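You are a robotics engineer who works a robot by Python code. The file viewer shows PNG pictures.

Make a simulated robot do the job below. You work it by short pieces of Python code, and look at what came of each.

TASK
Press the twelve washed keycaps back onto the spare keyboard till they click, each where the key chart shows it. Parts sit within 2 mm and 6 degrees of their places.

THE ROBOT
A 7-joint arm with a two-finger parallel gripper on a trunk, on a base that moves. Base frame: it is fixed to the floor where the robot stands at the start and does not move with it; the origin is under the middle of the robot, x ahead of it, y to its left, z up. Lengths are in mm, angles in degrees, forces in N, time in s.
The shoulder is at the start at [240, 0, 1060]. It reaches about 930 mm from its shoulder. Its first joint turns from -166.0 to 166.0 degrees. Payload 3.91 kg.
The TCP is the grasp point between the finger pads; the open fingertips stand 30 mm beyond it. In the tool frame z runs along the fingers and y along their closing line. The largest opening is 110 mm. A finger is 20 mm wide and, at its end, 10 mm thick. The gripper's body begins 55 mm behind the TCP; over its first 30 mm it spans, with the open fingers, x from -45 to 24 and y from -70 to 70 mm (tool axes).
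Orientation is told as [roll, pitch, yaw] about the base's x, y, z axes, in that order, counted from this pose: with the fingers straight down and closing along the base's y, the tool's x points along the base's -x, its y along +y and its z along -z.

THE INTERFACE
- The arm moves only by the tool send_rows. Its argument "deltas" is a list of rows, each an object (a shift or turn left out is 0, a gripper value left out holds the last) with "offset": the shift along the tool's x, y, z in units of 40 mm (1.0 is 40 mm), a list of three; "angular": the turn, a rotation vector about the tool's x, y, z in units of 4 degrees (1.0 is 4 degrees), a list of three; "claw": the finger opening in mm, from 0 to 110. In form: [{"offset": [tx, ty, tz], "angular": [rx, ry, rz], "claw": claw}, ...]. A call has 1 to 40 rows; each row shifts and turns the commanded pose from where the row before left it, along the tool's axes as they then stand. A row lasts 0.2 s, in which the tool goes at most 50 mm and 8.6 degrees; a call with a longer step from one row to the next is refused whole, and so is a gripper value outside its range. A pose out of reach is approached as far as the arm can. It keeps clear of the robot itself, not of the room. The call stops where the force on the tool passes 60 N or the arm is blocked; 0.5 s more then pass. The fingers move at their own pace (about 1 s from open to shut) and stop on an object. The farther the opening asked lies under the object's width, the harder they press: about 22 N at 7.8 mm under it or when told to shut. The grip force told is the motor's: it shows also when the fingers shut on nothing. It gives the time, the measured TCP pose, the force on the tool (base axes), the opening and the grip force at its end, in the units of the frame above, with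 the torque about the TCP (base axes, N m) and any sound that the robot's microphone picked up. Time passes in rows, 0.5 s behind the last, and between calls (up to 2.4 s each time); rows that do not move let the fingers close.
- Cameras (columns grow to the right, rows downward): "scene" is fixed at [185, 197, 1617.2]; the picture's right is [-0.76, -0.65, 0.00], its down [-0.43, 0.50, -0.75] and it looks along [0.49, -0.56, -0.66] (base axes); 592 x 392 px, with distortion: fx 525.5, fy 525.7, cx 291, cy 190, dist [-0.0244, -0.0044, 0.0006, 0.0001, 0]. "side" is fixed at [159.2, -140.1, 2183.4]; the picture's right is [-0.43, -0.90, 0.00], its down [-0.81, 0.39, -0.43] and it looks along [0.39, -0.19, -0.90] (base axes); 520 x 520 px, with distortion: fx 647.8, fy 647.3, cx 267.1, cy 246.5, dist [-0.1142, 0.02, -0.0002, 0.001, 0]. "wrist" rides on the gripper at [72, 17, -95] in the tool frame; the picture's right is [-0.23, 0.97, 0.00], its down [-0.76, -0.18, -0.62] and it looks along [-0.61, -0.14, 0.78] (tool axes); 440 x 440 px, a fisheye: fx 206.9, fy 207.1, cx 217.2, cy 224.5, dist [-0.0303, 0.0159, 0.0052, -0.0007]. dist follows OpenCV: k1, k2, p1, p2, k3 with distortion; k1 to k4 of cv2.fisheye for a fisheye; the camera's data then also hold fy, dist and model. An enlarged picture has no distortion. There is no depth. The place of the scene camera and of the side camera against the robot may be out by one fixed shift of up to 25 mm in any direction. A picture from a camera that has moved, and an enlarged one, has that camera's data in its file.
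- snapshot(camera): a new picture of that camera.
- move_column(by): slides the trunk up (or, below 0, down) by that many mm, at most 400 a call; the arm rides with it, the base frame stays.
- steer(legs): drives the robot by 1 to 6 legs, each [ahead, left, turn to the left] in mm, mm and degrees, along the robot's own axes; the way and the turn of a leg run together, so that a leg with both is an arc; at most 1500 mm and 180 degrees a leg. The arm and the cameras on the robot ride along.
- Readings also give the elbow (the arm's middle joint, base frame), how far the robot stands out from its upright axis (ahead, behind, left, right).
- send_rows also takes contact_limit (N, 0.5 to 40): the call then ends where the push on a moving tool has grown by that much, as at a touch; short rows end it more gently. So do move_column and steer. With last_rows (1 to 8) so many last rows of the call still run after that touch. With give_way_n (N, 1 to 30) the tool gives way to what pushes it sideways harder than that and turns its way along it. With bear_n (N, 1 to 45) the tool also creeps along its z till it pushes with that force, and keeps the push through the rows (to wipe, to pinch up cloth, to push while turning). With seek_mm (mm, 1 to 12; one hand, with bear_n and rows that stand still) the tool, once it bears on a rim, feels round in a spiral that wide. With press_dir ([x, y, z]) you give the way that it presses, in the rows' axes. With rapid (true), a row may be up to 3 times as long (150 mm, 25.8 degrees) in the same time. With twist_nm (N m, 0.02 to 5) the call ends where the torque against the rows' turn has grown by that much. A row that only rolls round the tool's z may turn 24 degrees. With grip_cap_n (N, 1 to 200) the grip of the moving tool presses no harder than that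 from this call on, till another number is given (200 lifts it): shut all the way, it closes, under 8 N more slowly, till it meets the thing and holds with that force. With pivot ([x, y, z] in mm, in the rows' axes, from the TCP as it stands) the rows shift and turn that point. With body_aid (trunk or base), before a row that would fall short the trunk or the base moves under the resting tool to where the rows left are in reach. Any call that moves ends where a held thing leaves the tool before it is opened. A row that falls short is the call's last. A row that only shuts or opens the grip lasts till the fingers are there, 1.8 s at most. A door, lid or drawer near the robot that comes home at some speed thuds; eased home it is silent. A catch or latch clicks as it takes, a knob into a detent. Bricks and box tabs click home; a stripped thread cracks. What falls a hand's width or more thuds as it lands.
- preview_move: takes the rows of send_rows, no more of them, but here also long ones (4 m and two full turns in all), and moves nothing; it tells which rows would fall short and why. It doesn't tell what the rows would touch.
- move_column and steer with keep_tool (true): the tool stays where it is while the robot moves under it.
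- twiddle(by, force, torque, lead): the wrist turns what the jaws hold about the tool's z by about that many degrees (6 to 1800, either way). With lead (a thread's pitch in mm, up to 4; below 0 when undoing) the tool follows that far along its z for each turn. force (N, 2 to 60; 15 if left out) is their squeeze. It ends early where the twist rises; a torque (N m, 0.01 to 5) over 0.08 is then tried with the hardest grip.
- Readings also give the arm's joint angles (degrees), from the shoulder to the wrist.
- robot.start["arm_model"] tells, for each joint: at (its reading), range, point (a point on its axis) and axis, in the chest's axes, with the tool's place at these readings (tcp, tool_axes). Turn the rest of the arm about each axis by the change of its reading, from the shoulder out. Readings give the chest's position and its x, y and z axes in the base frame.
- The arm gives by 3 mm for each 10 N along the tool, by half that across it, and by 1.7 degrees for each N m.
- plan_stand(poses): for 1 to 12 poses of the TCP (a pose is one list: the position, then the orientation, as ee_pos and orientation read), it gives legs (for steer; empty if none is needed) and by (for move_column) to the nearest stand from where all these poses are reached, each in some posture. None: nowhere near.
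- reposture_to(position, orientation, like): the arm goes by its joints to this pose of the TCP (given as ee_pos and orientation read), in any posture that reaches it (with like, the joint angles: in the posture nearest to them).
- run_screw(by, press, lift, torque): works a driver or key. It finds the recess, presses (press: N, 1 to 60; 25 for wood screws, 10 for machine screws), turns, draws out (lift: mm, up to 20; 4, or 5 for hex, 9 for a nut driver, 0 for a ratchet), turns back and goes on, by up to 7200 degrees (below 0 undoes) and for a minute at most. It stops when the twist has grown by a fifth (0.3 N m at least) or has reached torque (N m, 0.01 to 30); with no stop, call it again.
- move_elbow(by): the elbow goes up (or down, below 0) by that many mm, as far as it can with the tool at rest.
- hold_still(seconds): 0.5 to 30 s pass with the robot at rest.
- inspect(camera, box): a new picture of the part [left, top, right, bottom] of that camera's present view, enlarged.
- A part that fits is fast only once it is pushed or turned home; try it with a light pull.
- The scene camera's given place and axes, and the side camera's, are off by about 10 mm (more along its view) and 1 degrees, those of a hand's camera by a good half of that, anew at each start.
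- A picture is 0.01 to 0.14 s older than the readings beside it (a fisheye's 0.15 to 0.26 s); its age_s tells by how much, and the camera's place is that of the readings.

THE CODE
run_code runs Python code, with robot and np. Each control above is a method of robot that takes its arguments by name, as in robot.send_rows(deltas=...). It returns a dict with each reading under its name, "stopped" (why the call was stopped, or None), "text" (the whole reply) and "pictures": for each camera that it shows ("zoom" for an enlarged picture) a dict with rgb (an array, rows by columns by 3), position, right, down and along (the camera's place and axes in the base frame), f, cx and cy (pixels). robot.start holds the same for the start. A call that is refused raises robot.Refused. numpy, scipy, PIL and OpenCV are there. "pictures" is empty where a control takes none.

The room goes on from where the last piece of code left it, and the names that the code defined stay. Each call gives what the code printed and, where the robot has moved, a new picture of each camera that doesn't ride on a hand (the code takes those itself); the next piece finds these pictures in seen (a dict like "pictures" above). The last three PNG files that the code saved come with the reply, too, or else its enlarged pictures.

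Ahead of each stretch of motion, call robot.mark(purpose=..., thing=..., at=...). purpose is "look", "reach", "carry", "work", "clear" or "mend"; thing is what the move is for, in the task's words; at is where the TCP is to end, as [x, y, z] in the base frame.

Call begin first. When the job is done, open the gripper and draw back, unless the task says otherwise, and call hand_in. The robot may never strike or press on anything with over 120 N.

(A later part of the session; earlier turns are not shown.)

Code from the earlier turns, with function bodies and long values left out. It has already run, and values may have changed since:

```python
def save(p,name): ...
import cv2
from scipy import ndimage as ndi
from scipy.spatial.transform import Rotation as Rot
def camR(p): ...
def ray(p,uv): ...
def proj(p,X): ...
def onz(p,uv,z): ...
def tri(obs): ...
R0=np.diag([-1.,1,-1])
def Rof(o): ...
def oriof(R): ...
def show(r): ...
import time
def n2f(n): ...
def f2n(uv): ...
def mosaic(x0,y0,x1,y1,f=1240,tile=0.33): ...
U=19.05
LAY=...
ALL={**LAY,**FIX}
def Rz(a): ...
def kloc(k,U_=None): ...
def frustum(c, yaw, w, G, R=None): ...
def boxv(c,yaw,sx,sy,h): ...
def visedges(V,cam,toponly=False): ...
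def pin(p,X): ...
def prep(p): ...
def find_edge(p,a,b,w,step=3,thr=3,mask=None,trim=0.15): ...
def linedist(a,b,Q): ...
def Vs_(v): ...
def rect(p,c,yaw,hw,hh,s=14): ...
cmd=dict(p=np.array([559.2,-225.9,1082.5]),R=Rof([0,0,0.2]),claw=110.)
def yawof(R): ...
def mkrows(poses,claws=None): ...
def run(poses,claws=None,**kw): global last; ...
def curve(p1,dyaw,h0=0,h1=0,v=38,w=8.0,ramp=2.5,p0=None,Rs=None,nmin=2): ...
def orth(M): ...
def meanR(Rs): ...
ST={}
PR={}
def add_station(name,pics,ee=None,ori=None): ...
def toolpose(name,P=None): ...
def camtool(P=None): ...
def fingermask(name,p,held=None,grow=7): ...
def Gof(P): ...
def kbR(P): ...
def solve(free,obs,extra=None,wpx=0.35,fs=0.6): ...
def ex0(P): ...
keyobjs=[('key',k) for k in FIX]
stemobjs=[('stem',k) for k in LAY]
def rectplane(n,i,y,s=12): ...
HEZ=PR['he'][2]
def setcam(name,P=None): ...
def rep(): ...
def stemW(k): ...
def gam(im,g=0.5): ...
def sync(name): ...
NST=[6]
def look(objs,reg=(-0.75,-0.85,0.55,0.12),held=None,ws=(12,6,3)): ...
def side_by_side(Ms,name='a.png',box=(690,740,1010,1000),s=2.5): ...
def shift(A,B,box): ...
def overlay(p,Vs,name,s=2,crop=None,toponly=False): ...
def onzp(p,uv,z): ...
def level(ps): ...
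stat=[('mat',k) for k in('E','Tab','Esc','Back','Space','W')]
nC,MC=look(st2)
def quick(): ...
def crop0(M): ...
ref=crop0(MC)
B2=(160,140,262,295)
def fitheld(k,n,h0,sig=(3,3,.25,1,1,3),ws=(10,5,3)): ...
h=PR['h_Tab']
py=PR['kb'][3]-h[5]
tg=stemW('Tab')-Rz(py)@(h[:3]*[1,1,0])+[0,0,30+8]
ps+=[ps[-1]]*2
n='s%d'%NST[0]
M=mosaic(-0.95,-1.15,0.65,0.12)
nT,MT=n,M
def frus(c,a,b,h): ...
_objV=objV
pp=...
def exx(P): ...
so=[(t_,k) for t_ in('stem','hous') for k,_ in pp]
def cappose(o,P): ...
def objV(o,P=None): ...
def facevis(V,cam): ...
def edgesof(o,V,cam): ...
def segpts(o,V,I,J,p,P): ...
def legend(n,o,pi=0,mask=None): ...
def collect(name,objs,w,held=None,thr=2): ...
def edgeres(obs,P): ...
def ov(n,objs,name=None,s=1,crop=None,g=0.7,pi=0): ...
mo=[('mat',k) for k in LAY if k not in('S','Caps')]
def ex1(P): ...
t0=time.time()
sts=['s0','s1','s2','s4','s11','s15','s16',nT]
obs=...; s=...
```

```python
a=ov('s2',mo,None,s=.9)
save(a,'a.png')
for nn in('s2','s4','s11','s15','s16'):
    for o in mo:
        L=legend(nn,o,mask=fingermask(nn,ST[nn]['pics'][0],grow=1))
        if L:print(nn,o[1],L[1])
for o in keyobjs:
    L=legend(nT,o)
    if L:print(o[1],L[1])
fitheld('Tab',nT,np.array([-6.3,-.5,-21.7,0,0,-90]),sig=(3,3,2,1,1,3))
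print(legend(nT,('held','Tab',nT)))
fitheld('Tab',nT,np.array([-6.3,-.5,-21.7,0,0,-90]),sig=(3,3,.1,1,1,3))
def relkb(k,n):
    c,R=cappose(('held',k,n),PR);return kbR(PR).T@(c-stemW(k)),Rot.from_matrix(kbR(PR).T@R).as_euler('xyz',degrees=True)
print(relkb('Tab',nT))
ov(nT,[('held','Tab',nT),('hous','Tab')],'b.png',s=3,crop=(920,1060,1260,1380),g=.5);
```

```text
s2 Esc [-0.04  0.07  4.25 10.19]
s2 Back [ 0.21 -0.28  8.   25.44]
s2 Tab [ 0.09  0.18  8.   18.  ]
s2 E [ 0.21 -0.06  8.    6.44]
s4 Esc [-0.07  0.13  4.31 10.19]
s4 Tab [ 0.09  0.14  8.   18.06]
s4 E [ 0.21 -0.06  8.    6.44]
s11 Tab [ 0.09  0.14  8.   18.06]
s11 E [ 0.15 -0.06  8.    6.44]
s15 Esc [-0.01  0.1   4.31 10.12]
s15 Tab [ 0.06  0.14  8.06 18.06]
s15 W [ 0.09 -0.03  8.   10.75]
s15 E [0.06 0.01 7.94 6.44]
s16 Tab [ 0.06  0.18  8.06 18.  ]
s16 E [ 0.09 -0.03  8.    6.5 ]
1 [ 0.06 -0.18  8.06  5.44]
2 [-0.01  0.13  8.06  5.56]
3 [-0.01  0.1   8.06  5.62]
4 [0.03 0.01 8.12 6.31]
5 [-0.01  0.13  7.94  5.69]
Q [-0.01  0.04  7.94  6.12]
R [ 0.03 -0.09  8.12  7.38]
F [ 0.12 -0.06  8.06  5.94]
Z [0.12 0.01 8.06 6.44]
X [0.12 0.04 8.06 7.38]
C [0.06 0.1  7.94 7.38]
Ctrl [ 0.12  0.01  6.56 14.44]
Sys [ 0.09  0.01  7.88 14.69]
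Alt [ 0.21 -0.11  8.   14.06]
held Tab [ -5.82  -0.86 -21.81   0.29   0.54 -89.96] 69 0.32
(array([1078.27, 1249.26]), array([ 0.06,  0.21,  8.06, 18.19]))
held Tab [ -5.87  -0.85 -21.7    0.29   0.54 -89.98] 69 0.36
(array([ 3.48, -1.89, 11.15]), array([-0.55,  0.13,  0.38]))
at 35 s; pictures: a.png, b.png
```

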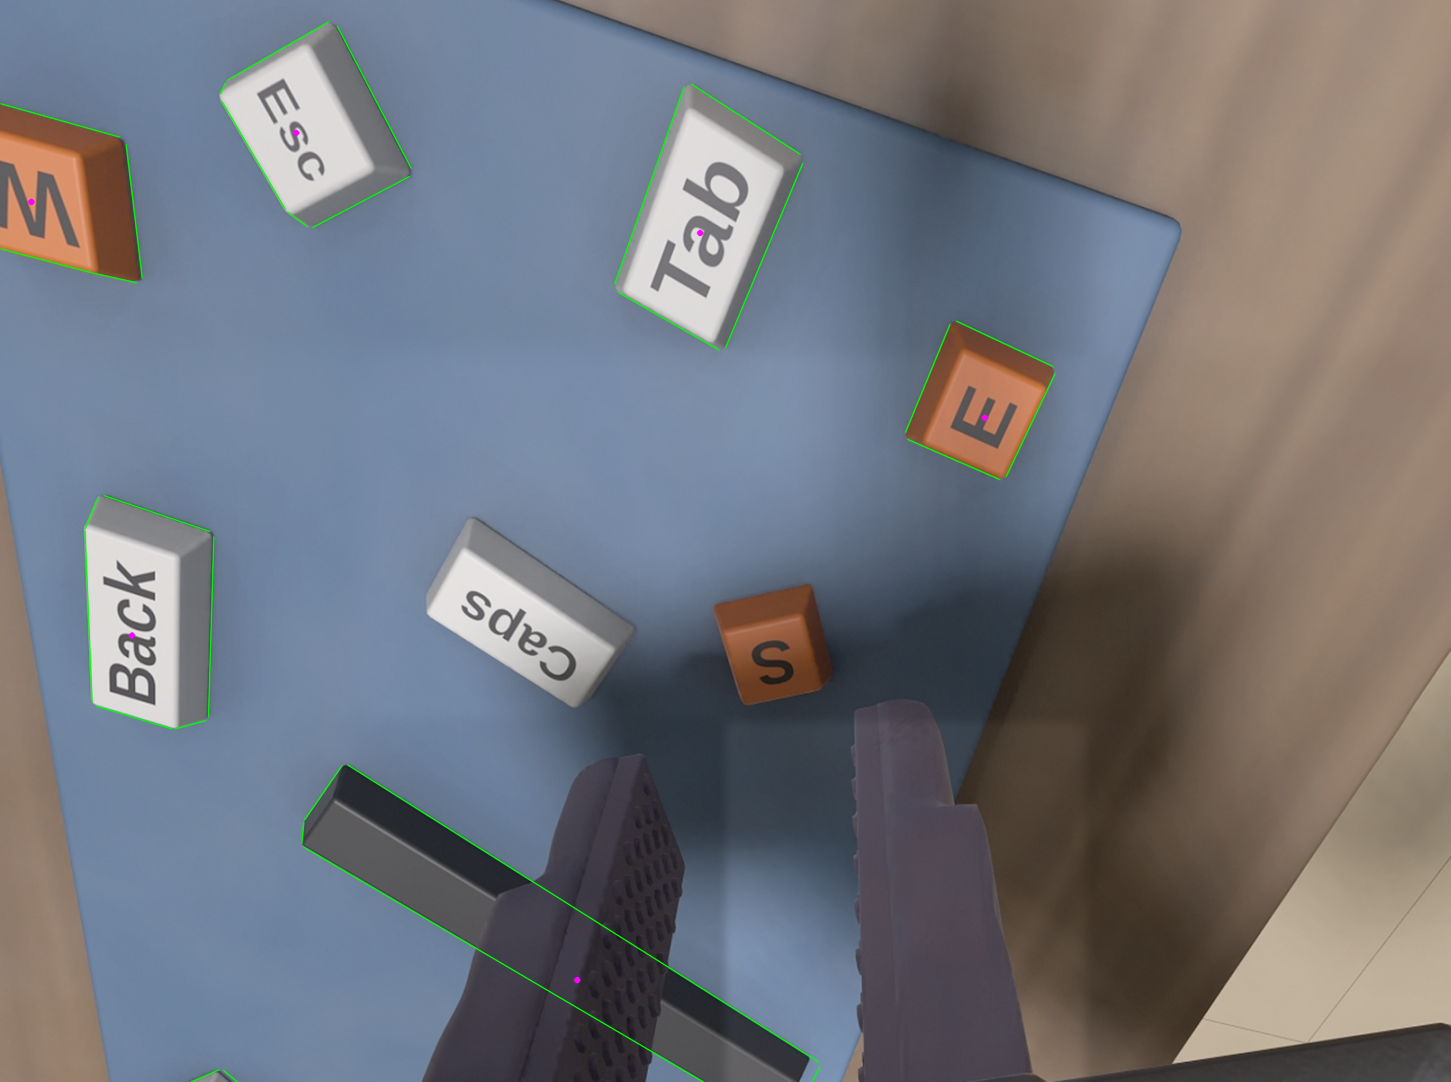

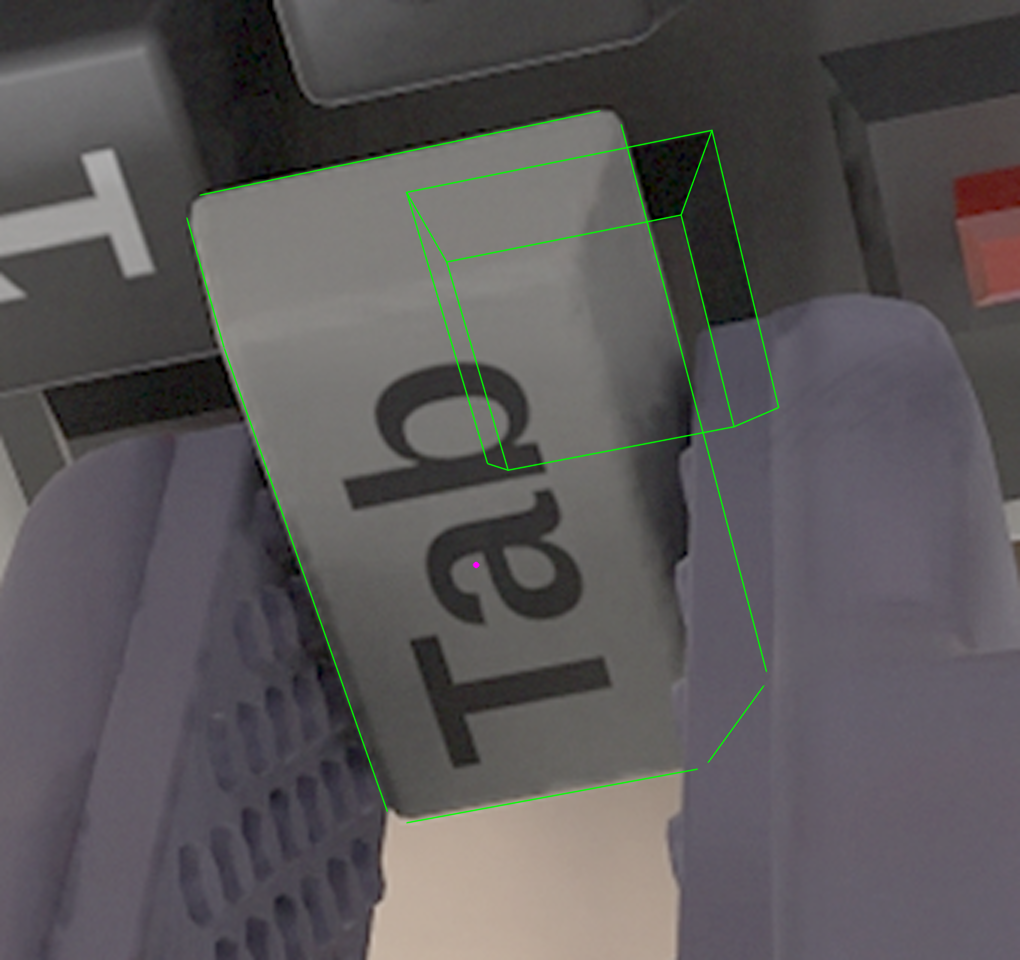

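```python
PR['spl']=np.array([0.]);ZM=857.75
placed=[]
def kbobjs(k=None):
    return keyobjs+[('hous',j) for j in('W','E','A','S','D') if not placed or placed==['Tab']]
def target(k,n,dz,off=(0,0)):
    # tool pose that puts the held cap's top dz above its seat
    h=PR['h_'+k];y=PR['kb'][3]-h[5]
    return stemW(k)+kbR(PR)@[off[0],off[1],dz]-Rz(y)@h[:3],y
sync(nT);tg,y=target('Tab',nT,6.0);Q=Rof([0,0,y]);p0=cmd['p']
ps=[(p0+(tg-p0)*[a,a,b],Q) for a,b in((.6,.1),(1,.4),(1,.8),(1,1),(1,1),(1,1))]
r=run(ps,contact_limit=4)
KREG=(-0.8,-1.0,0.5,0.0)
n,M=look(kbobjs(),reg=KREG,held='Tab',ws=(12,6,3))
fitheld('Tab',n,PR['h_Tab'].copy(),sig=(3,3,.1,1,1,3));print(relkb('Tab',n))
def ctr(n,k,dz=0):
    return pin(ST[n]['pics'][0],stemW(k)+[0,0,dz])[0]
def closeup(n,k,objs,name='a.png',hw=260,s=2.2):
    u,v=ctr(n,k);return ov(n,objs,name,s=s,crop=(u-hw,v-hw,u+hw,v+hw),g=.5)
closeup(n,'Tab',[('held','Tab',n)]+keyobjs);
```

```text
{'stopped': None, 'time_s': 36.7, 'ee_pos': [687.2, -378.3, 878.0], 'orientation': [-0.1, 0.0, 87.4], 'wrist_force': [-0.5, 0.0, -0.5], 'finger_gap': 17.2, 'grip_force': 22.2, 'joint angles': [-57.6, 104.6, 94.4, 122.6, 80.0, 78.5, 29.3]}
   >> mean force: [0.34, 0.23, -0.54]
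   >> joints allow a turn about the tool's z of: [140.0, -200.0]
   cmd [ 687.61 -378.47  877.68] [ 0.    0.   87.04] read-cmd [-0.41  0.17  0.32]
s20 tool [ 688.22 -378.84  877.87] [-0.19 -0.02 87.38] corr [ 0.52 -0.51 -0.11  0.01 -0.04  0.05] n 1019 med 0.14
held Tab [ -5.83  -0.85 -21.7    0.54   1.01 -89.88] 69 0.28
(array([ 0.74, -0.28,  6.19]), array([-1.  ,  0.36,  0.44]))
at 37 s; pictures: scene, side, a.png
```

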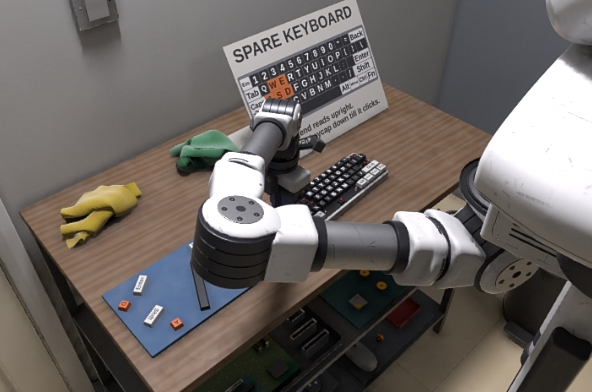

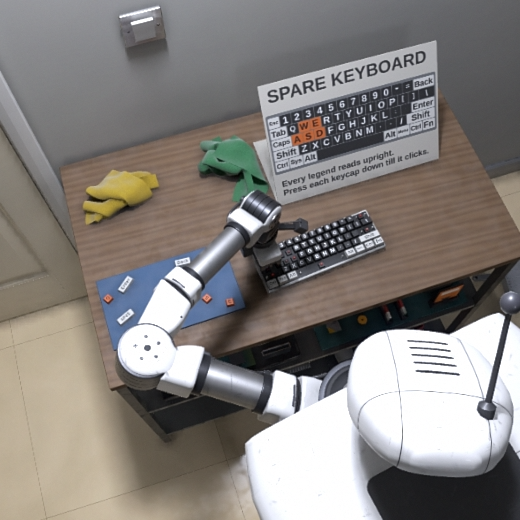

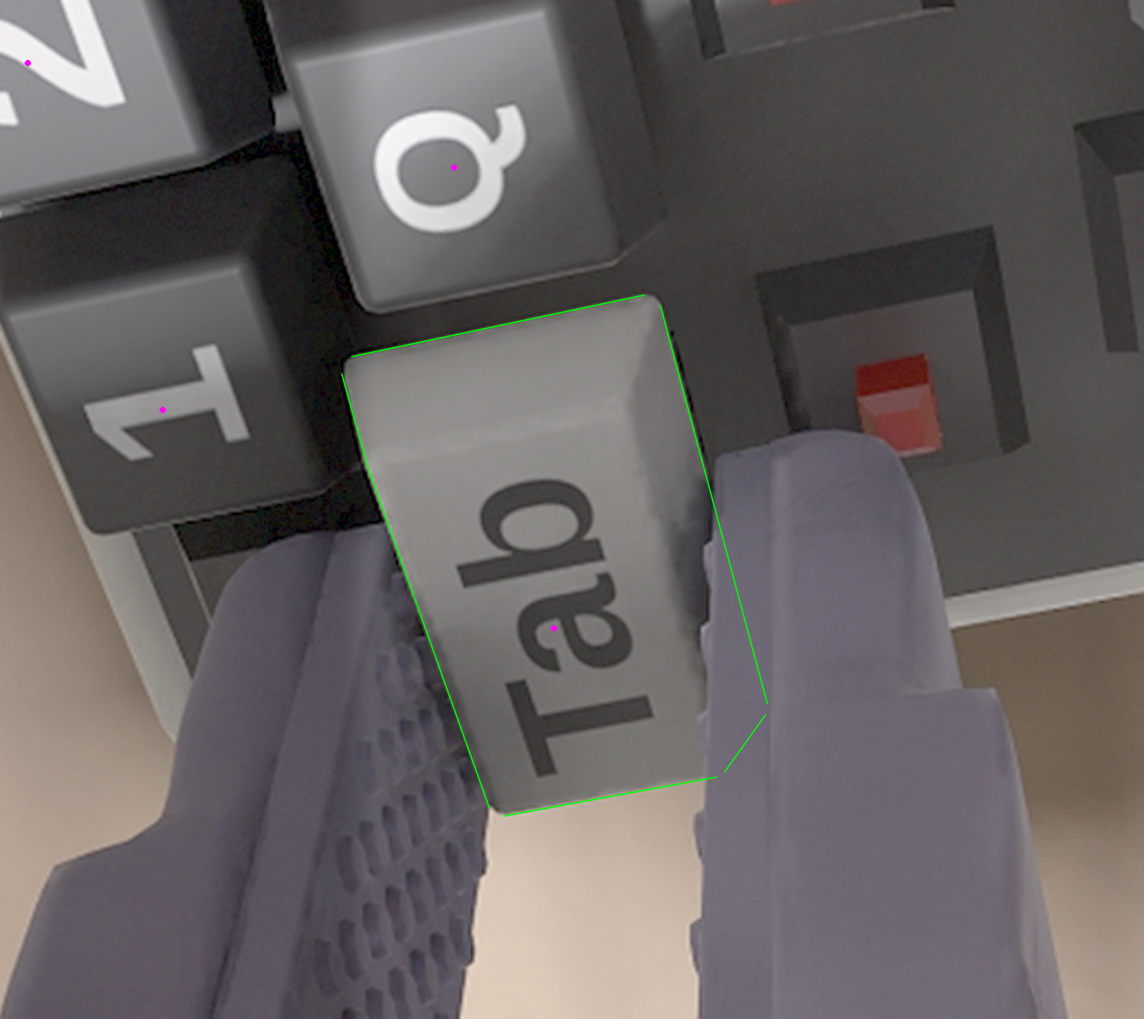

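```python
sync(n);tg,y=target('Tab',n,5.4);Q=Rof([0,0,y])
r=run([(tg,Q)]*3,contact_limit=3)
n,M=look(kbobjs(),reg=KREG,held='Tab',ws=(12,6,3))
fitheld('Tab',n,PR['h_Tab'].copy(),sig=(3,3,.1,1,1,3));rel=relkb('Tab',n);print(rel)
def fitfree(k,n,f0,sig=(1,1,4,3,3,4),ws=(14,8,4,3)):
    f0=np.array(f0,float);PR['f_'+k]=f0.copy()
    for w in ws:
        obs=collect(n,[('free',k)],w,thr=1.5);s=solve(['f_'+k],obs,lambda P:(P['f_'+k]-f0)/np.array(sig))
    e=np.concatenate(edgeres(obs,PR));print('free',k,PR['f_'+k],len(e),np.median(np.abs(e)).round(2))
if np.abs(rel[0][:2]).max()<1.0:
    r=run([(tg,Q)]*3,[23]*3)
    n,M=look(kbobjs(),reg=KREG,ws=(12,6,3))
    fitfree('Tab',n,[0,0,3,0,0,0])
    closeup(n,'Tab',[('free','Tab')]+keyobjs)
```

```text
{'stopped': None, 'time_s': 37.5, 'ee_pos': [688.1, -378.2, 876.6], 'orientation': [0.2, 0.3, 86.9], 'wrist_force': [-0.4, 0.6, 0.3], 'finger_gap': 17.2, 'grip_force': 22.1, 'joint angles': [-57.7, 104.3, 94.4, 122.4, 79.8, 78.5, 30.2]}
   >> mean force: [-0.22, 0.25, -0.1]
   >> joints allow a turn about the tool's z of: [140.0, -200.0]
   cmd [ 687.62 -378.51  877.08] [ 0.    0.   86.94] read-cmd [ 0.48  0.31 -0.48]
s21 tool [ 688.26 -378.74  876.98] [ 0.13  0.28 86.89] corr [ 0.38 -0.28 -0.16  0.01 -0.02  0.04] n 1020 med 0.15
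held Tab [ -5.81  -0.83 -21.7    0.77   1.4  -89.77] 69 0.25
(array([ 0.59, -0.29,  5.33]), array([-1.68,  0.9 ,  0.06]))
{'stopped': None, 'time_s': 39.1, 'ee_pos': [688.3, -378.4, 876.6], 'orientation': [0.6, 0.1, 86.9], 'wrist_force': [-0.3, 0.6, -0.4], 'finger_gap': 23.2, 'grip_force': 0.2, 'joint angles': [-57.3, 104.4, 94.6, 122.1, 79.5, 78.9, 30.2]}
   >> mean force: [0.0, 0.0, 0.02]
   >> joints allow a turn about the tool's z of: [140.0, -200.0]
   cmd [ 687.62 -378.51  877.08] [ 0.    0.   86.94] read-cmd [ 0.68  0.11 -0.48]
s22 tool [ 688.56 -378.87  876.86] [ 0.53  0.03 86.88] corr [-0.   -0.95  0.1  -0.   -0.02  0.04] n 1027 med 0.13
free Tab [-0.01  0.08  1.08 -2.48  0.2  -0.54] 38 0.32
at 39 s; pictures: scene, side, a.png
```

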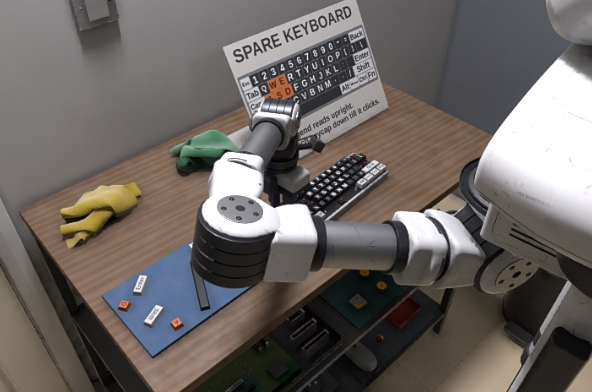

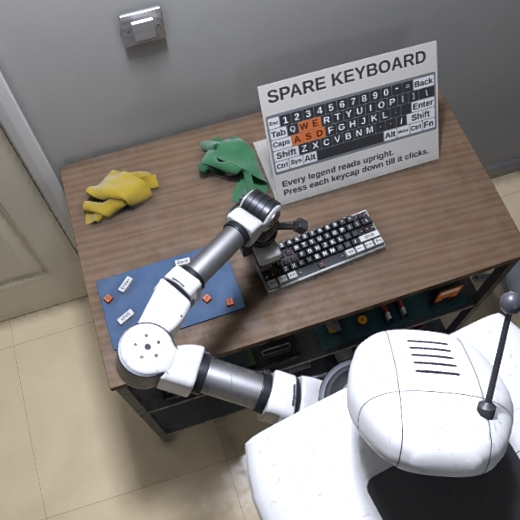

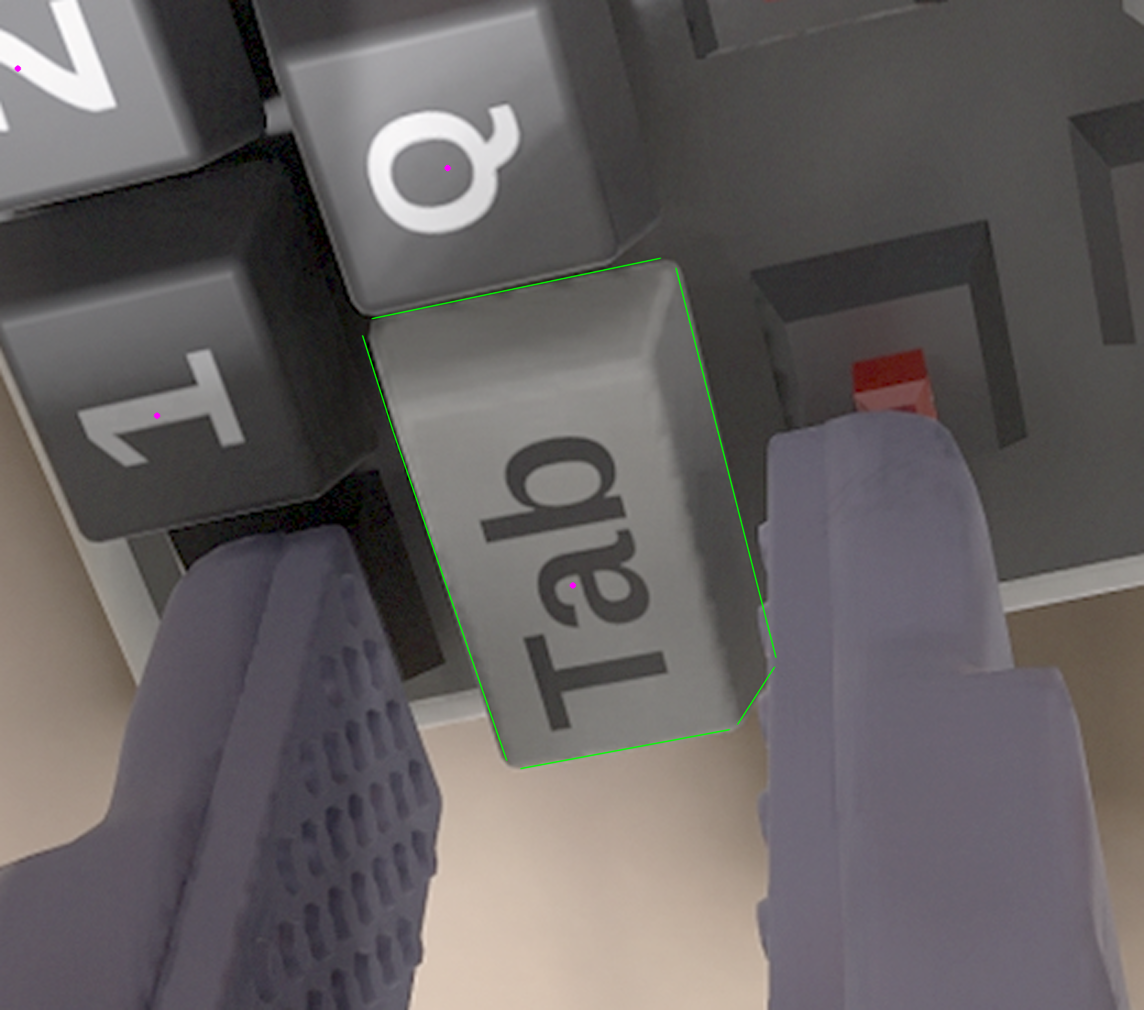

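```python
TIP=31.25
Q=cmd['R'];p0=cmd['p'].copy();top=stemW('Tab')+[0,0,TIP]-[0.6,-0.3,0]
robot.mark(purpose='work',thing='Tab keycap',at=top.tolist())
ps=[np.r_[p0[:2],top[2]+0],np.r_[p0[:2],top[2]+5],(np.r_[p0[:2],top[2]]+top)/2+[0,0,7],top+[0,0,7],top+[0,0,6],top+[0,0,5]]
r=run([(p,Q) for p in ps],[23,23,0,0,0,0])
n,M=look(kbobjs(),reg=KREG,ws=(12,6,3));print(kbR(PR).T@(toolpose(n)[0]-stemW('Tab'))-[0,0,TIP])
r=run([(top+[0,0,z],Q) for z in(3,1.5,0,-1,-2,-3,-4,-4,-4)],contact_limit=20)
n,M=look(kbobjs(),reg=KREG,ws=(12,6,3));print(kbR(PR).T@(toolpose(n)[0]-stemW('Tab'))-[0,0,TIP])
closeup(n,'Tab',[('free','Tab')]+keyobjs);
```

```text
{'stopped': None, 'time_s': 40.5, 'ee_pos': [687.6, -383.6, 885.5], 'orientation': [0.6, 0.1, 86.9], 'wrist_force': [-0.6, -1.1, 0.2], 'finger_gap': 0.3, 'grip_force': 17.1, 'joint angles': [-57.0, 105.1, 93.4, 122.1, 78.3, 79.5, 29.8]}
   >> joints allow a turn about the tool's z of: [140.0, -200.0]
   cmd [ 687.55 -384.07  886.23] [ 0.    0.   86.94] read-cmd [ 0.05  0.47 -0.73]
s23 tool [ 687.84 -383.33  887.47] [ 0.5   0.03 86.87] corr [-0.05  0.89  1.41  0.   -0.02  0.03] n 1013 med 0.12
[-0.36  1.03  6.24]
{'stopped': None, 'time_s': 42.5, 'ee_pos': [688.3, -384.0, 881.9], 'orientation': [0.2, 0.1, 86.9], 'wrist_force': [-0.4, -0.8, 9.6], 'finger_gap': 0.3, 'grip_force': 16.6, 'joint angles': [-56.8, 104.7, 94.1, 122.2, 79.1, 79.0, 29.6]}
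   >> mean force: [0.99, -0.61, 8.87]
   >> joints allow a turn about the tool's z of: [140.0, -200.0]
   cmd [ 687.55 -384.07  877.23] [ 0.    0.   86.94] read-cmd [0.75 0.07 4.67]
s24 tool [ 687.98 -383.98  881.48] [ 0.2   0.13 86.86] corr [-0.1  -0.87 -0.06 -0.01 -0.01  0.  ] n 1023 med 0.17
[-0.19  0.39  0.25]
at 43 s; pictures: scene, side, a.png
```

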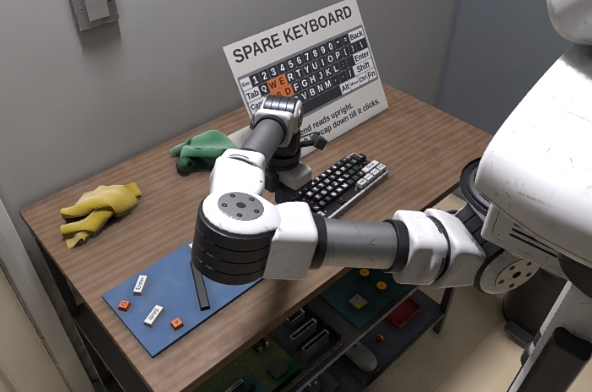

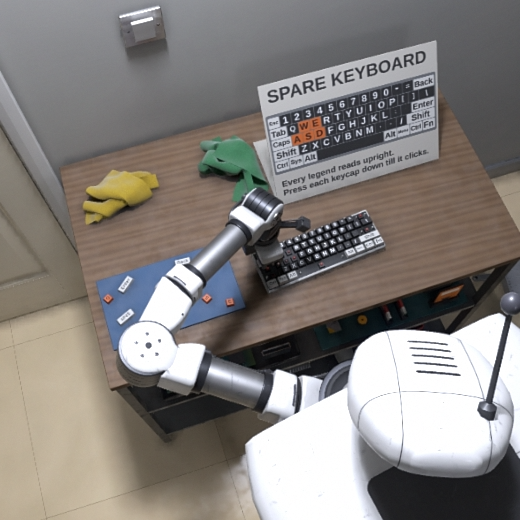

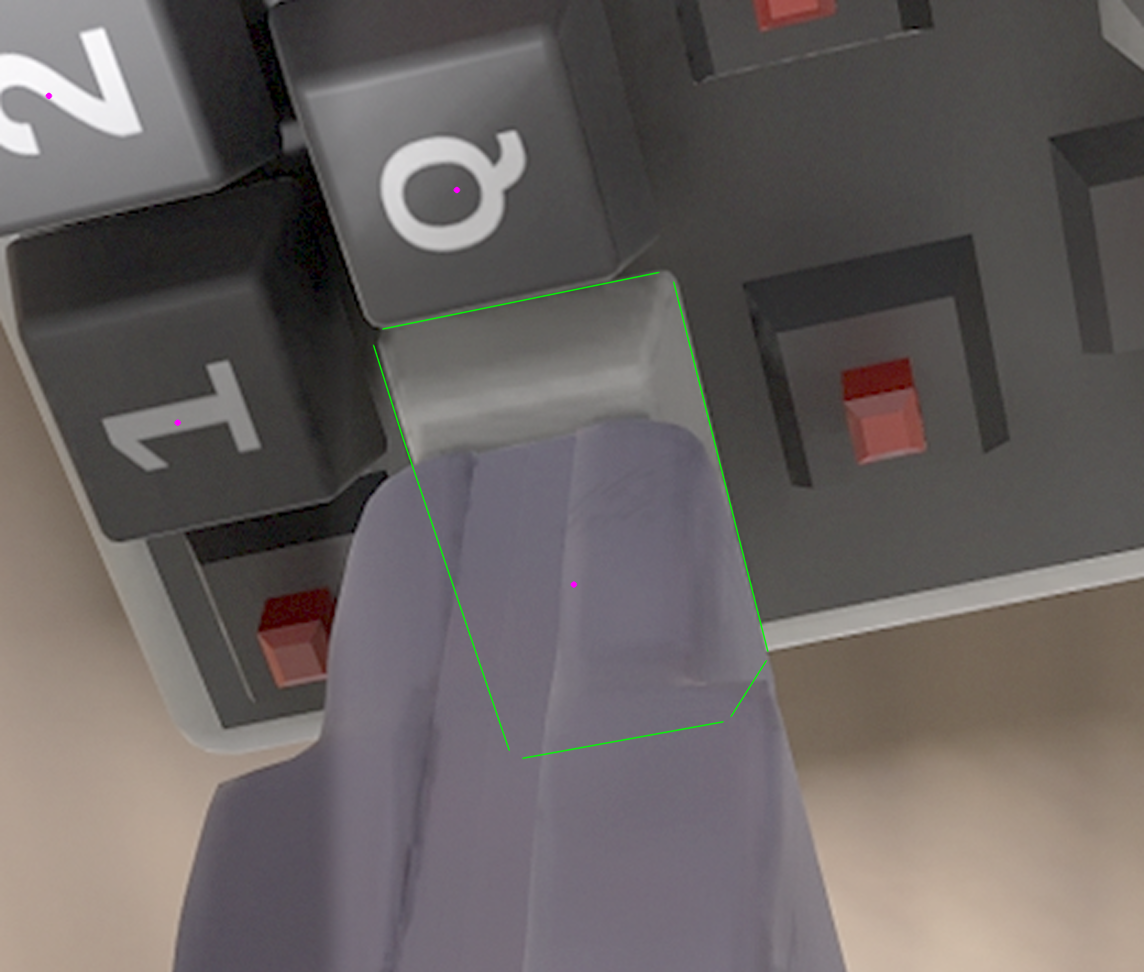

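```python
r=run([(top+[0,0,z],Q) for z in(-5.5,-7,-8,-8)])
print(r['text'])
n,M=look(kbobjs(),reg=KREG,ws=(12,6,3));print(kbR(PR).T@(toolpose(n)[0]-stemW('Tab'))-[0,0,TIP])
closeup(n,'Tab',[('free','Tab')]+keyobjs);
```

```text
{'stopped': None, 'time_s': 43.4, 'ee_pos': [687.9, -383.3, 879.9], 'orientation': [0.3, 0.1, 86.8], 'wrist_force': [-0.3, 0.9, 16.6], 'finger_gap': 0.3, 'grip_force': 16.7, 'joint angles': [-56.7, 104.6, 94.3, 122.1, 79.3, 78.9, 29.5]}
   >> joints allow a turn about the tool's z of: [140.0, -200.0]
   >> heard: snap
   cmd [ 687.55 -384.07  873.23] [ 0.    0.   86.94] read-cmd [0.35 0.77 6.67]
time_s: 43.4
ee_pos: [687.9, -383.3, 879.9]
orientation: [0.3, 0.1, 86.8]
wrist_force: [-0.3, 0.9, 16.6]
torque: [0.03, 0.05, 0.0]
finger_gap: 0.3
grip_force: 16.7
joint angles: [-56.7, 104.6, 94.3, 122.1, 79.3, 78.9, 29.5]
elbow: [503.1, -83.0, 1149.6]
joints allow a turn about the tool's z of: [140.0, -200.0]
trunk travel left (down, up): [-575.0, 107.0]
robot x, y, heading: [38.7, -356.2, 0.2]
stands out: [704.0, 340.0, 344.0, 340.0]
chest position: [180.1, -354.1, 1060.1]
chest axes: [[1.0, 0.0032, 0.0012], [-0.0032, 1.0, -0.0001], [-0.0012, 0.0001, 1.0]]
heard: snap
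s25 tool [ 687.98 -383.97  880.5 ] [ 0.21  0.02 86.85] corr [-0.12 -0.56  0.28 -0.02 -0.02  0.05] n 1024 med 0.15
[-0.18  0.39 -0.73]
at 43 s; pictures: scene, side, a.png
```

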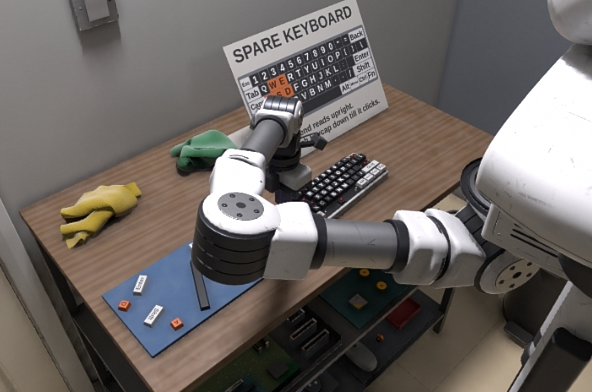

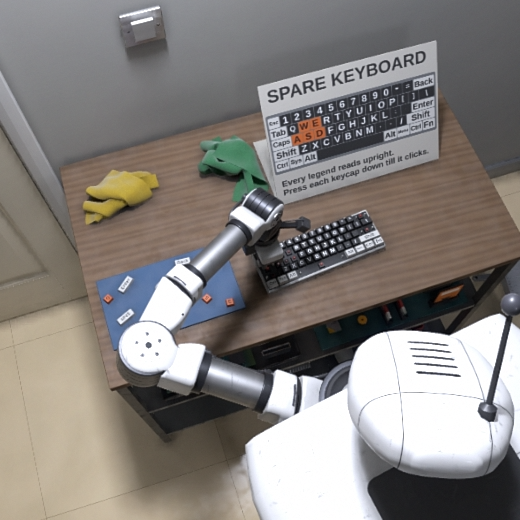

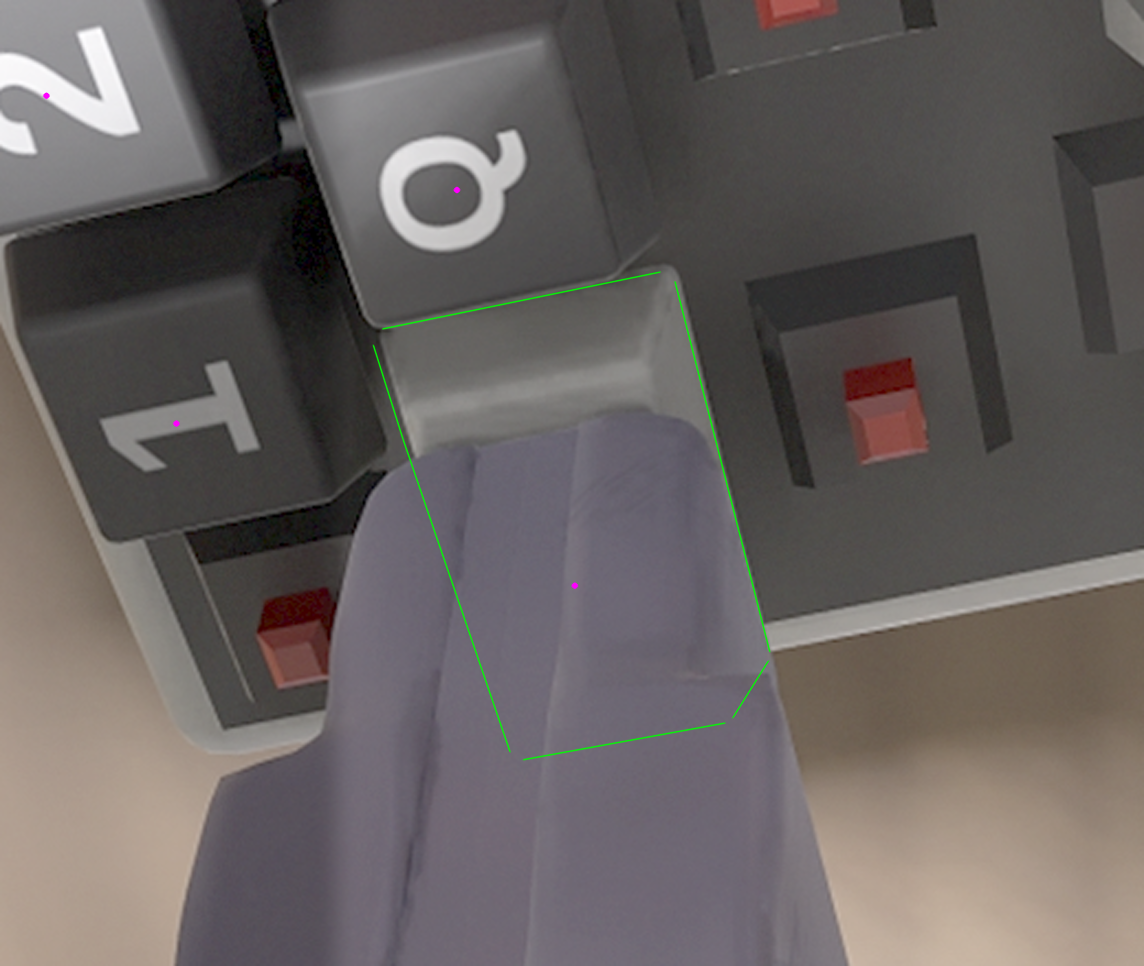

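```python
placed=['Tab']
def rest(ex=()):return [('mat',k) for k in LAY if k not in placed and k not in ex]
def refit(k,n,ws=(14,8,4,3)):
    c0=PR['c_'+k].copy()
    for w in ws:
        obs=collect(n,[('mat',k)],w)
        if not obs:print(k,'not seen');return
        solve(['c_'+k],obs,lambda P:(P['c_'+k]-c0)/[3,3,4])
    e=np.concatenate(edgeres(obs,PR));print('refit',k,c0,'->',PR['c_'+k],len(e),np.median(np.abs(e)).round(2))
PR['c_S']=np.array([667.0,-236.,110.8]);PR['c_Caps']=np.array([706.5,-234.5,58.])
refit('S','s15');refit('Caps','s15')
def clearance(k,gy,gap,off=0):
    c=PR['c_'+k];best=(99,None)
    P=np.array([[x,s*y] for s in(1,-1) for x in np.linspace(-10,10,21) for y in(gap/2,gap/2+5,gap/2+10.5)])
    P=(P+[off,0])@Rz(gy)[:2,:2].T+c[:2]
    for _,j in rest((k,)):
        d=PR['c_'+j];q=np.abs((P-d[:2])@Rz(d[2])[:2,:2])-[9,9+(LAY[j][2]-1)*19.26/2]
        v=(np.linalg.norm(np.maximum(q,0),axis=1)+np.minimum(q.max(1),0)).min()
        if v<best[0]:best=(round(float(v),1),j)
    return best
YAW=[yawof(cmd['R'])]
def uyaw():
    YAW[0]+=(yawof(cmd['R'])-YAW[0]+180)%360-180;return YAW[0]
def check(ps):
    t=robot.preview_move(deltas=mkrows(ps))['text']
    assert 'every row is in reach' in t,t
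def reach_path(k,gy,off=0,hover=False):
    c=PR['c_'+k];g=np.r_[c[:2],ZM]+Rz(gy)@[off,0.5,0]
    y0=uyaw();Q0=Rof([0,0,y0]);p0=np.r_[cmd['p'][:2],PR['kb'][2]+TIP+4]
    ps=[(p0-[0,0,5],Q0),(p0,Q0)]+curve(g+[0,0,22 if hover else 14],gy-y0,22,38,v=34,p0=p0,Rs=Q0,ramp=2)
    Q=Rof([0,0,gy])
    ps+=[ps[-1]]*2 if hover else [(g+[0,0,z],Q) for z in(9,4.5,1,-1.5,-3.5,-4)]
    return ps,g
def close_on(k):
    r=run([(cmd['p'],cmd['R'])]*2,[0]*2)
    n,M=look(rest((k,)),reg=(-0.9,-0.85,0.55,0.12),held=None,ws=(14,8,4)) if any(np.linalg.norm(PR['c_'+j][:2]-PR['c_'+k][:2])<90 for _,j in rest((k,))) else snap()
    t,R=toolpose(n);c=PR['c_'+k];h=np.r_[(R@R0).T@([c[0],c[1],PR['zc'][0]]-t),0,0,90*round((c[2]-YAW[0])/90)];print('expected',h)
    h[1]=-0.6;h[2]=-21.75;fitheld(k,n,h,sig=(3,1,.15,1,1,2),ws=(12,6,3))
    ov(n,[('held',k,n)]+rest((k,)),'a.png',s=.7,g=.6);return n
def snap(reg=(-0.75,-0.85,0.55,0.12)):
    NST[0]+=1;n='s%d'%NST[0];M=mosaic(*reg);add_station(n,[M]);setcam(n);return n,M
def pick(k,gy,gap=26,off=0):
    print('clearance',clearance(k,gy,gap,off));assert clearance(k,gy,gap,off)[0]>2
    ps,g=reach_path(k,gy,off);check(ps)
    robot.mark(purpose='reach',thing=k+' keycap',at=g.tolist())
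    r=run(ps,[None]*3+[gap]*(len(ps)-3));YAW[0]=gy
    assert r['stopped'] is None and abs(r['ee_pos'][2]-ZM)<2.2
    return close_on(k)
cmd['p']+=[0.5,0,0];cmd['R']=Rof([0.15,0.05,86.9])
n=pick('E',PR['c_E'][2]+90)
```

```text
refit S [ 667.  -236.   110.8] -> [ 667.59 -236.2   110.49] 26 0.23
refit Caps [ 706.5 -234.5   58. ] -> [ 707.77 -234.82   60.69] 29 1.34
clearance (25.4, 'S')
{'stopped': None, 'time_s': 46.5, 'ee_pos': [636.6, -278.1, 858.8], 'orientation': [-0.1, -0.1, 76.9], 'wrist_force': [0.6, 0.8, 11.7], 'finger_gap': 25.9, 'grip_force': 0.0, 'joint angles': [-76.9, 102.0, 95.2, 130.9, 84.2, 78.3, 50.4]}
   >> joints allow a turn about the tool's z of: [120.0, -220.0]
   cmd [ 636.57 -278.25  853.75] [ 0.    0.   77.08] read-cmd [0.03 0.15 5.05]
{'stopped': None, 'time_s': 47.5, 'ee_pos': [636.8, -278.3, 858.8], 'orientation': [-0.2, -0.1, 76.9], 'wrist_force': [0.8, 0.4, 11.0], 'finger_gap': 16.9, 'grip_force': 21.9, 'joint angles': [-76.9, 102.0, 95.1, 131.0, 84.2, 78.3, 50.4]}
   >> mean force: [0.04, 0.15, 10.94]
   >> joints allow a turn about the tool's z of: [120.0, -220.0]
   cmd [ 636.57 -278.25  853.75] [ 0.    0.   77.08] read-cmd [ 0.23 -0.05  5.05]
s26 tool [ 636.35 -278.45  857.64] [-0.08 -0.07 76.88] corr [-0.81 -0.07 -1.14  0.01  0.12 -0.03] n 131 med 0.44
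expected [  0.23  -0.64 -21.66   0.     0.   -90.  ]
held E [  0.37  -0.6  -21.76   0.03   0.01 -90.16] 28 0.32
at 48 s; pictures: scene, side, a.png
```

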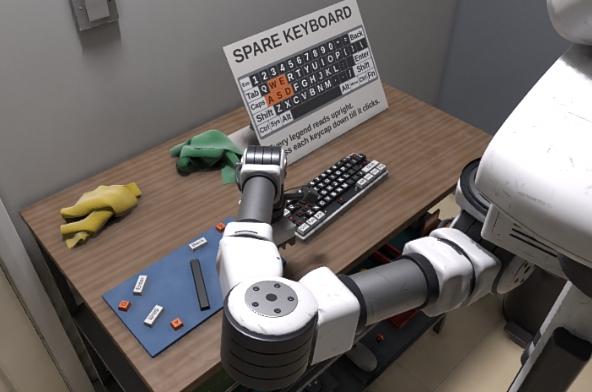

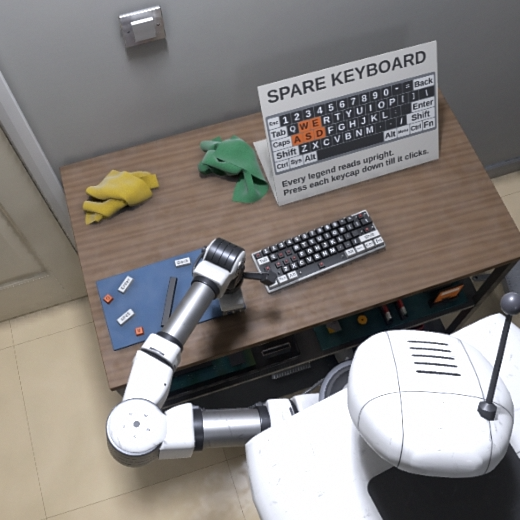

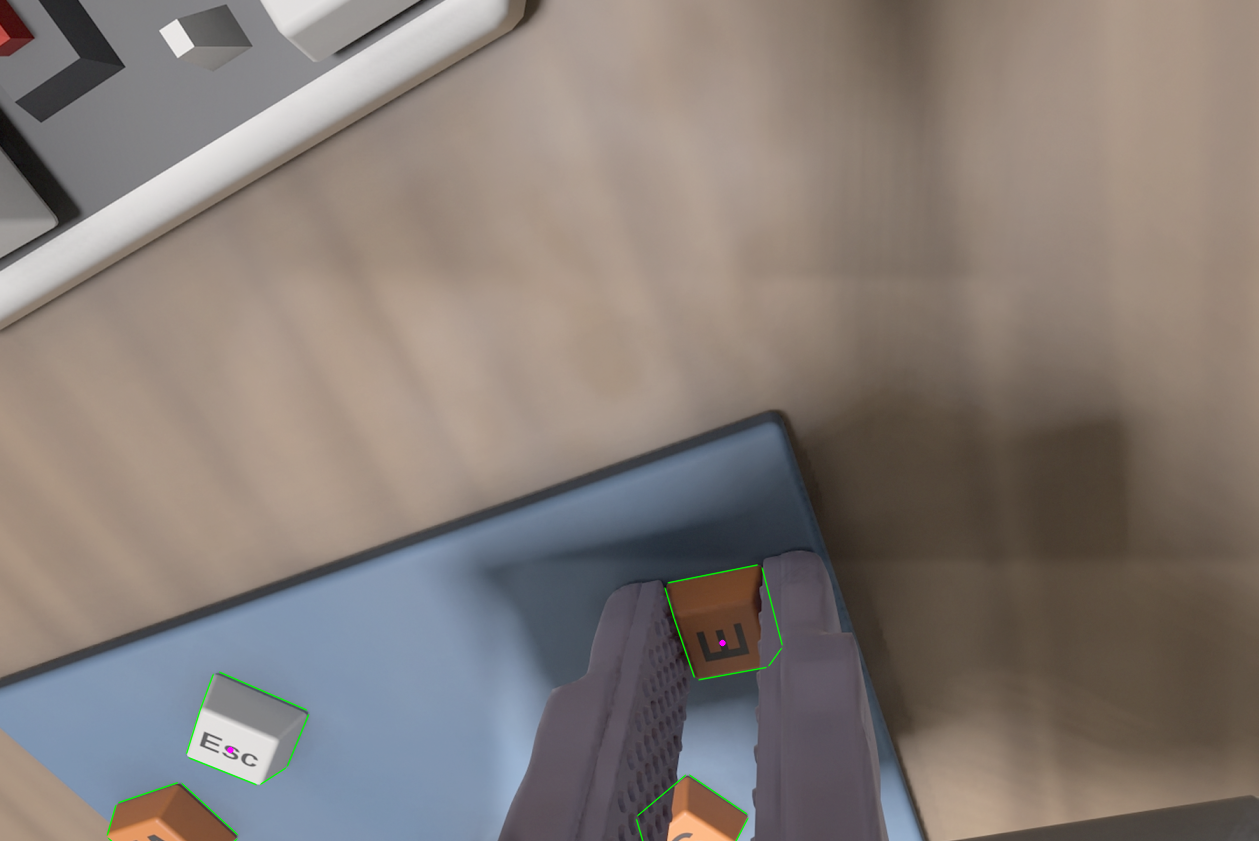

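```python
def carry(k,py,hov=13.5,h0=40,first=True):
    h=PR['h_'+k];tg,y=target(k,None,hov);y+=360*round((py-y)/360);assert abs(y-py)<6,(y,py)
    y0=uyaw();p0=np.r_[cmd['p'][:2],ZM+2]
    ps=([(p0-[0,0,3],cmd['R']),(p0,cmd['R'])] if first else [])+curve(tg,y-y0,h0,18,v=30,p0=p0);ps+=[ps[-1]]*2
    check(ps);robot.mark(purpose='carry',thing=k+' keycap',at=(tg-[0,0,hov-10]).tolist())
    r=run(ps);YAW[0]=y
    assert r['stopped'] is None
    return lookkb(k,True)
def lookkb(k,held):
    n,M=snap(KREG2)
    for w in (12,6,3):
        obs=collect(n,keyobjs,w,held=k if held else None);solve(['st_'+n],obs)
    e=np.concatenate(edgeres(obs,PR));t,R=toolpose(n);print(n,'tool',t,oriof(R),'corr',PR['st_'+n],'legends',len(obs),'med',np.median(np.abs(e)).round(2),'err',t-cmd['p'])
    if held:
        fitheld(k,n,PR['h_'+k].copy(),sig=(3,1,.1,.5,.5,2),ws=(6,3));rel=relkb(k,n);print('REL',*rel)
    closeup(n,k,([('held',k,n)] if held else [])+keyobjs+[('key',j) for j in placed],hw=330,s=1.7);return n
KREG2=(-0.8,-1.0,0.5,0.1)
ref=crop0(ST[n]['pics'][0]);B3=(180,205,265,290)
robot.mark(purpose='carry',thing='E keycap',at=(stemW('E')+[0,0,32]).tolist())
p0=cmd['p'].copy()
r=run([(np.r_[p0[:2],ZM+z],cmd['R']) for z in(-1,2,2,2,2,2,2)])
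q=quick();sh=shift(ref,q,B3);print(sh)
assert r['stopped'] is None and r['finger_gap']>16.5 and abs(sh[1])<1
n=carry('E',87,first=False)
```

```text
{'stopped': None, 'time_s': 49.0, 'ee_pos': [635.9, -278.7, 863.7], 'orientation': [-0.2, -0.1, 76.9], 'wrist_force': [-1.1, -0.3, 6.7], 'finger_gap': 15.5, 'grip_force': 21.8, 'joint angles': [-77.0, 102.4, 94.5, 131.0, 83.6, 78.6, 50.4]}
   >> mean force: [-0.64, 0.38, 6.81]
   >> joints allow a turn about the tool's z of: [120.0, -220.0]
   cmd [ 636.57 -278.25  859.75] [ 0.    0.   77.08] read-cmd [-0.67 -0.45  3.95]
(np.float64(2.25), np.float64(-17.35), np.float32(0.97723424))
Traceback (most recent call last):
  File "code42", line 24, in <module>
    assert r['stopped'] is None and r['finger_gap']>16.5 and abs(sh[1])<1
           ^^^^^^^^^^^^^^^^^^^^^^^^^^^^^^^^^^^^^^^^^^^^^^^^^^^^^^^^^^^^^^
AssertionError
at 49 s; pictures: scene, side, 441_zoom.png
```

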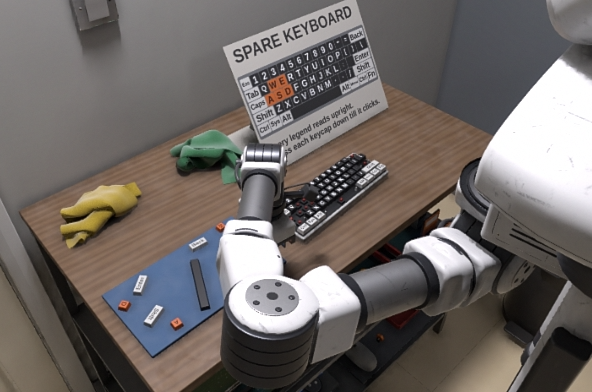

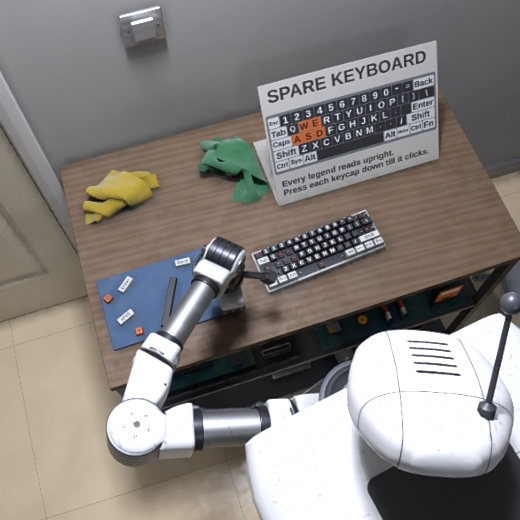

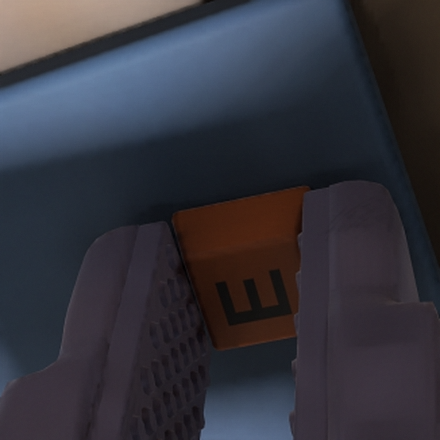

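```python
nE0='s26'
n,M=look(rest(('E',)),reg=(-0.9,-0.85,0.55,0.12),ws=(14,8,4));print('h',toolpose(n)[0][2]-857.64)
refit('E',n)
save(np.concatenate([cv2.resize(gam(crop0(ST[x]['pics'][0])['rgb'][90:340,70:390]),None,fx=2.5,fy=2.5,interpolation=cv2.INTER_CUBIC) for x in(nE0,n)],1),'a.png')
# how did Tab sit in the fingers, compared with lying on the mat?
for x in('s16','s17'):
    for w in(4,3):
        obs=collect(x,[('mat',k) for k in('E','Esc','W')],w);solve(['st_'+x],obs)
    t,R=toolpose(x);c=PR['c_Tab'];h=np.r_[(R@R0).T@([c[0],c[1],PR['zc'][0]]-t),0,0,-90];h[2]=-21.7
    fitheld('Tab',x,h,sig=(3,3,.01,.01,.01,3));print(x,legend(x,('held','Tab',x))[1])
    fitheld('Tab',x,PR['h_Tab'].copy(),sig=(3,3,5,5,5,3),ws=(3,))
for x in('s18','s19','s20'):
    fitheld('Tab',x,np.array([-5.8,-.8,-21.7,0,0,-90]),sig=(3,3,.01,.01,.01,3));print(x,legend(x,('held','Tab',x))[1])
    fitheld('Tab',x,PR['h_Tab'].copy(),sig=(3,3,5,5,5,3),ws=(3,))
```

```text
s27 tool [ 635.99 -278.76  862.21] [-0.1  -0.12 76.83] corr [-0.48 -0.06 -1.06  0.01  0.12 -0.02] n 134 med 0.36
h 4.571810289653399
refit E [ 637.06 -278.36  -12.92] -> [ 637.1  -278.16  -13.39] 20 0.2
held Tab [ -6.24   0.72 -21.7    0.     0.   -90.47] 100 0.42
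s16 [-0.01  0.21  8.06 18.06]
held Tab [ -6.23   0.77 -21.4    0.26   2.42 -90.83] 100 0.16
held Tab [ -6.22   0.86 -21.7    0.     0.   -90.46] 100 0.4
s17 [-0.01  0.21  8.06 18.06]
held Tab [ -6.22   0.92 -21.39   0.29   2.44 -90.8 ] 100 0.19
held Tab [ -5.95  -0.89 -21.7    0.     0.   -90.05] 69 0.38
s18 [ 0.09  0.27  8.12 18.06]
held Tab [ -6.07  -0.81 -21.15   1.46   2.03 -89.62] 69 0.16
held Tab [ -5.9   -0.84 -21.7    0.     0.   -90.05] 69 0.31
s19 [ 0.06  0.21  8.06 18.06]
held Tab [ -5.86  -0.81 -21.49   1.44   2.32 -89.61] 69 0.16
held Tab [ -5.89  -0.84 -21.7    0.     0.   -90.06] 69 0.26
s20 [ 0.06  0.21  8.06 18.06]
held Tab [ -5.87  -0.81 -21.45   1.39   2.24 -89.65] 69 0.14
at 49 s; pictures: a.png
```

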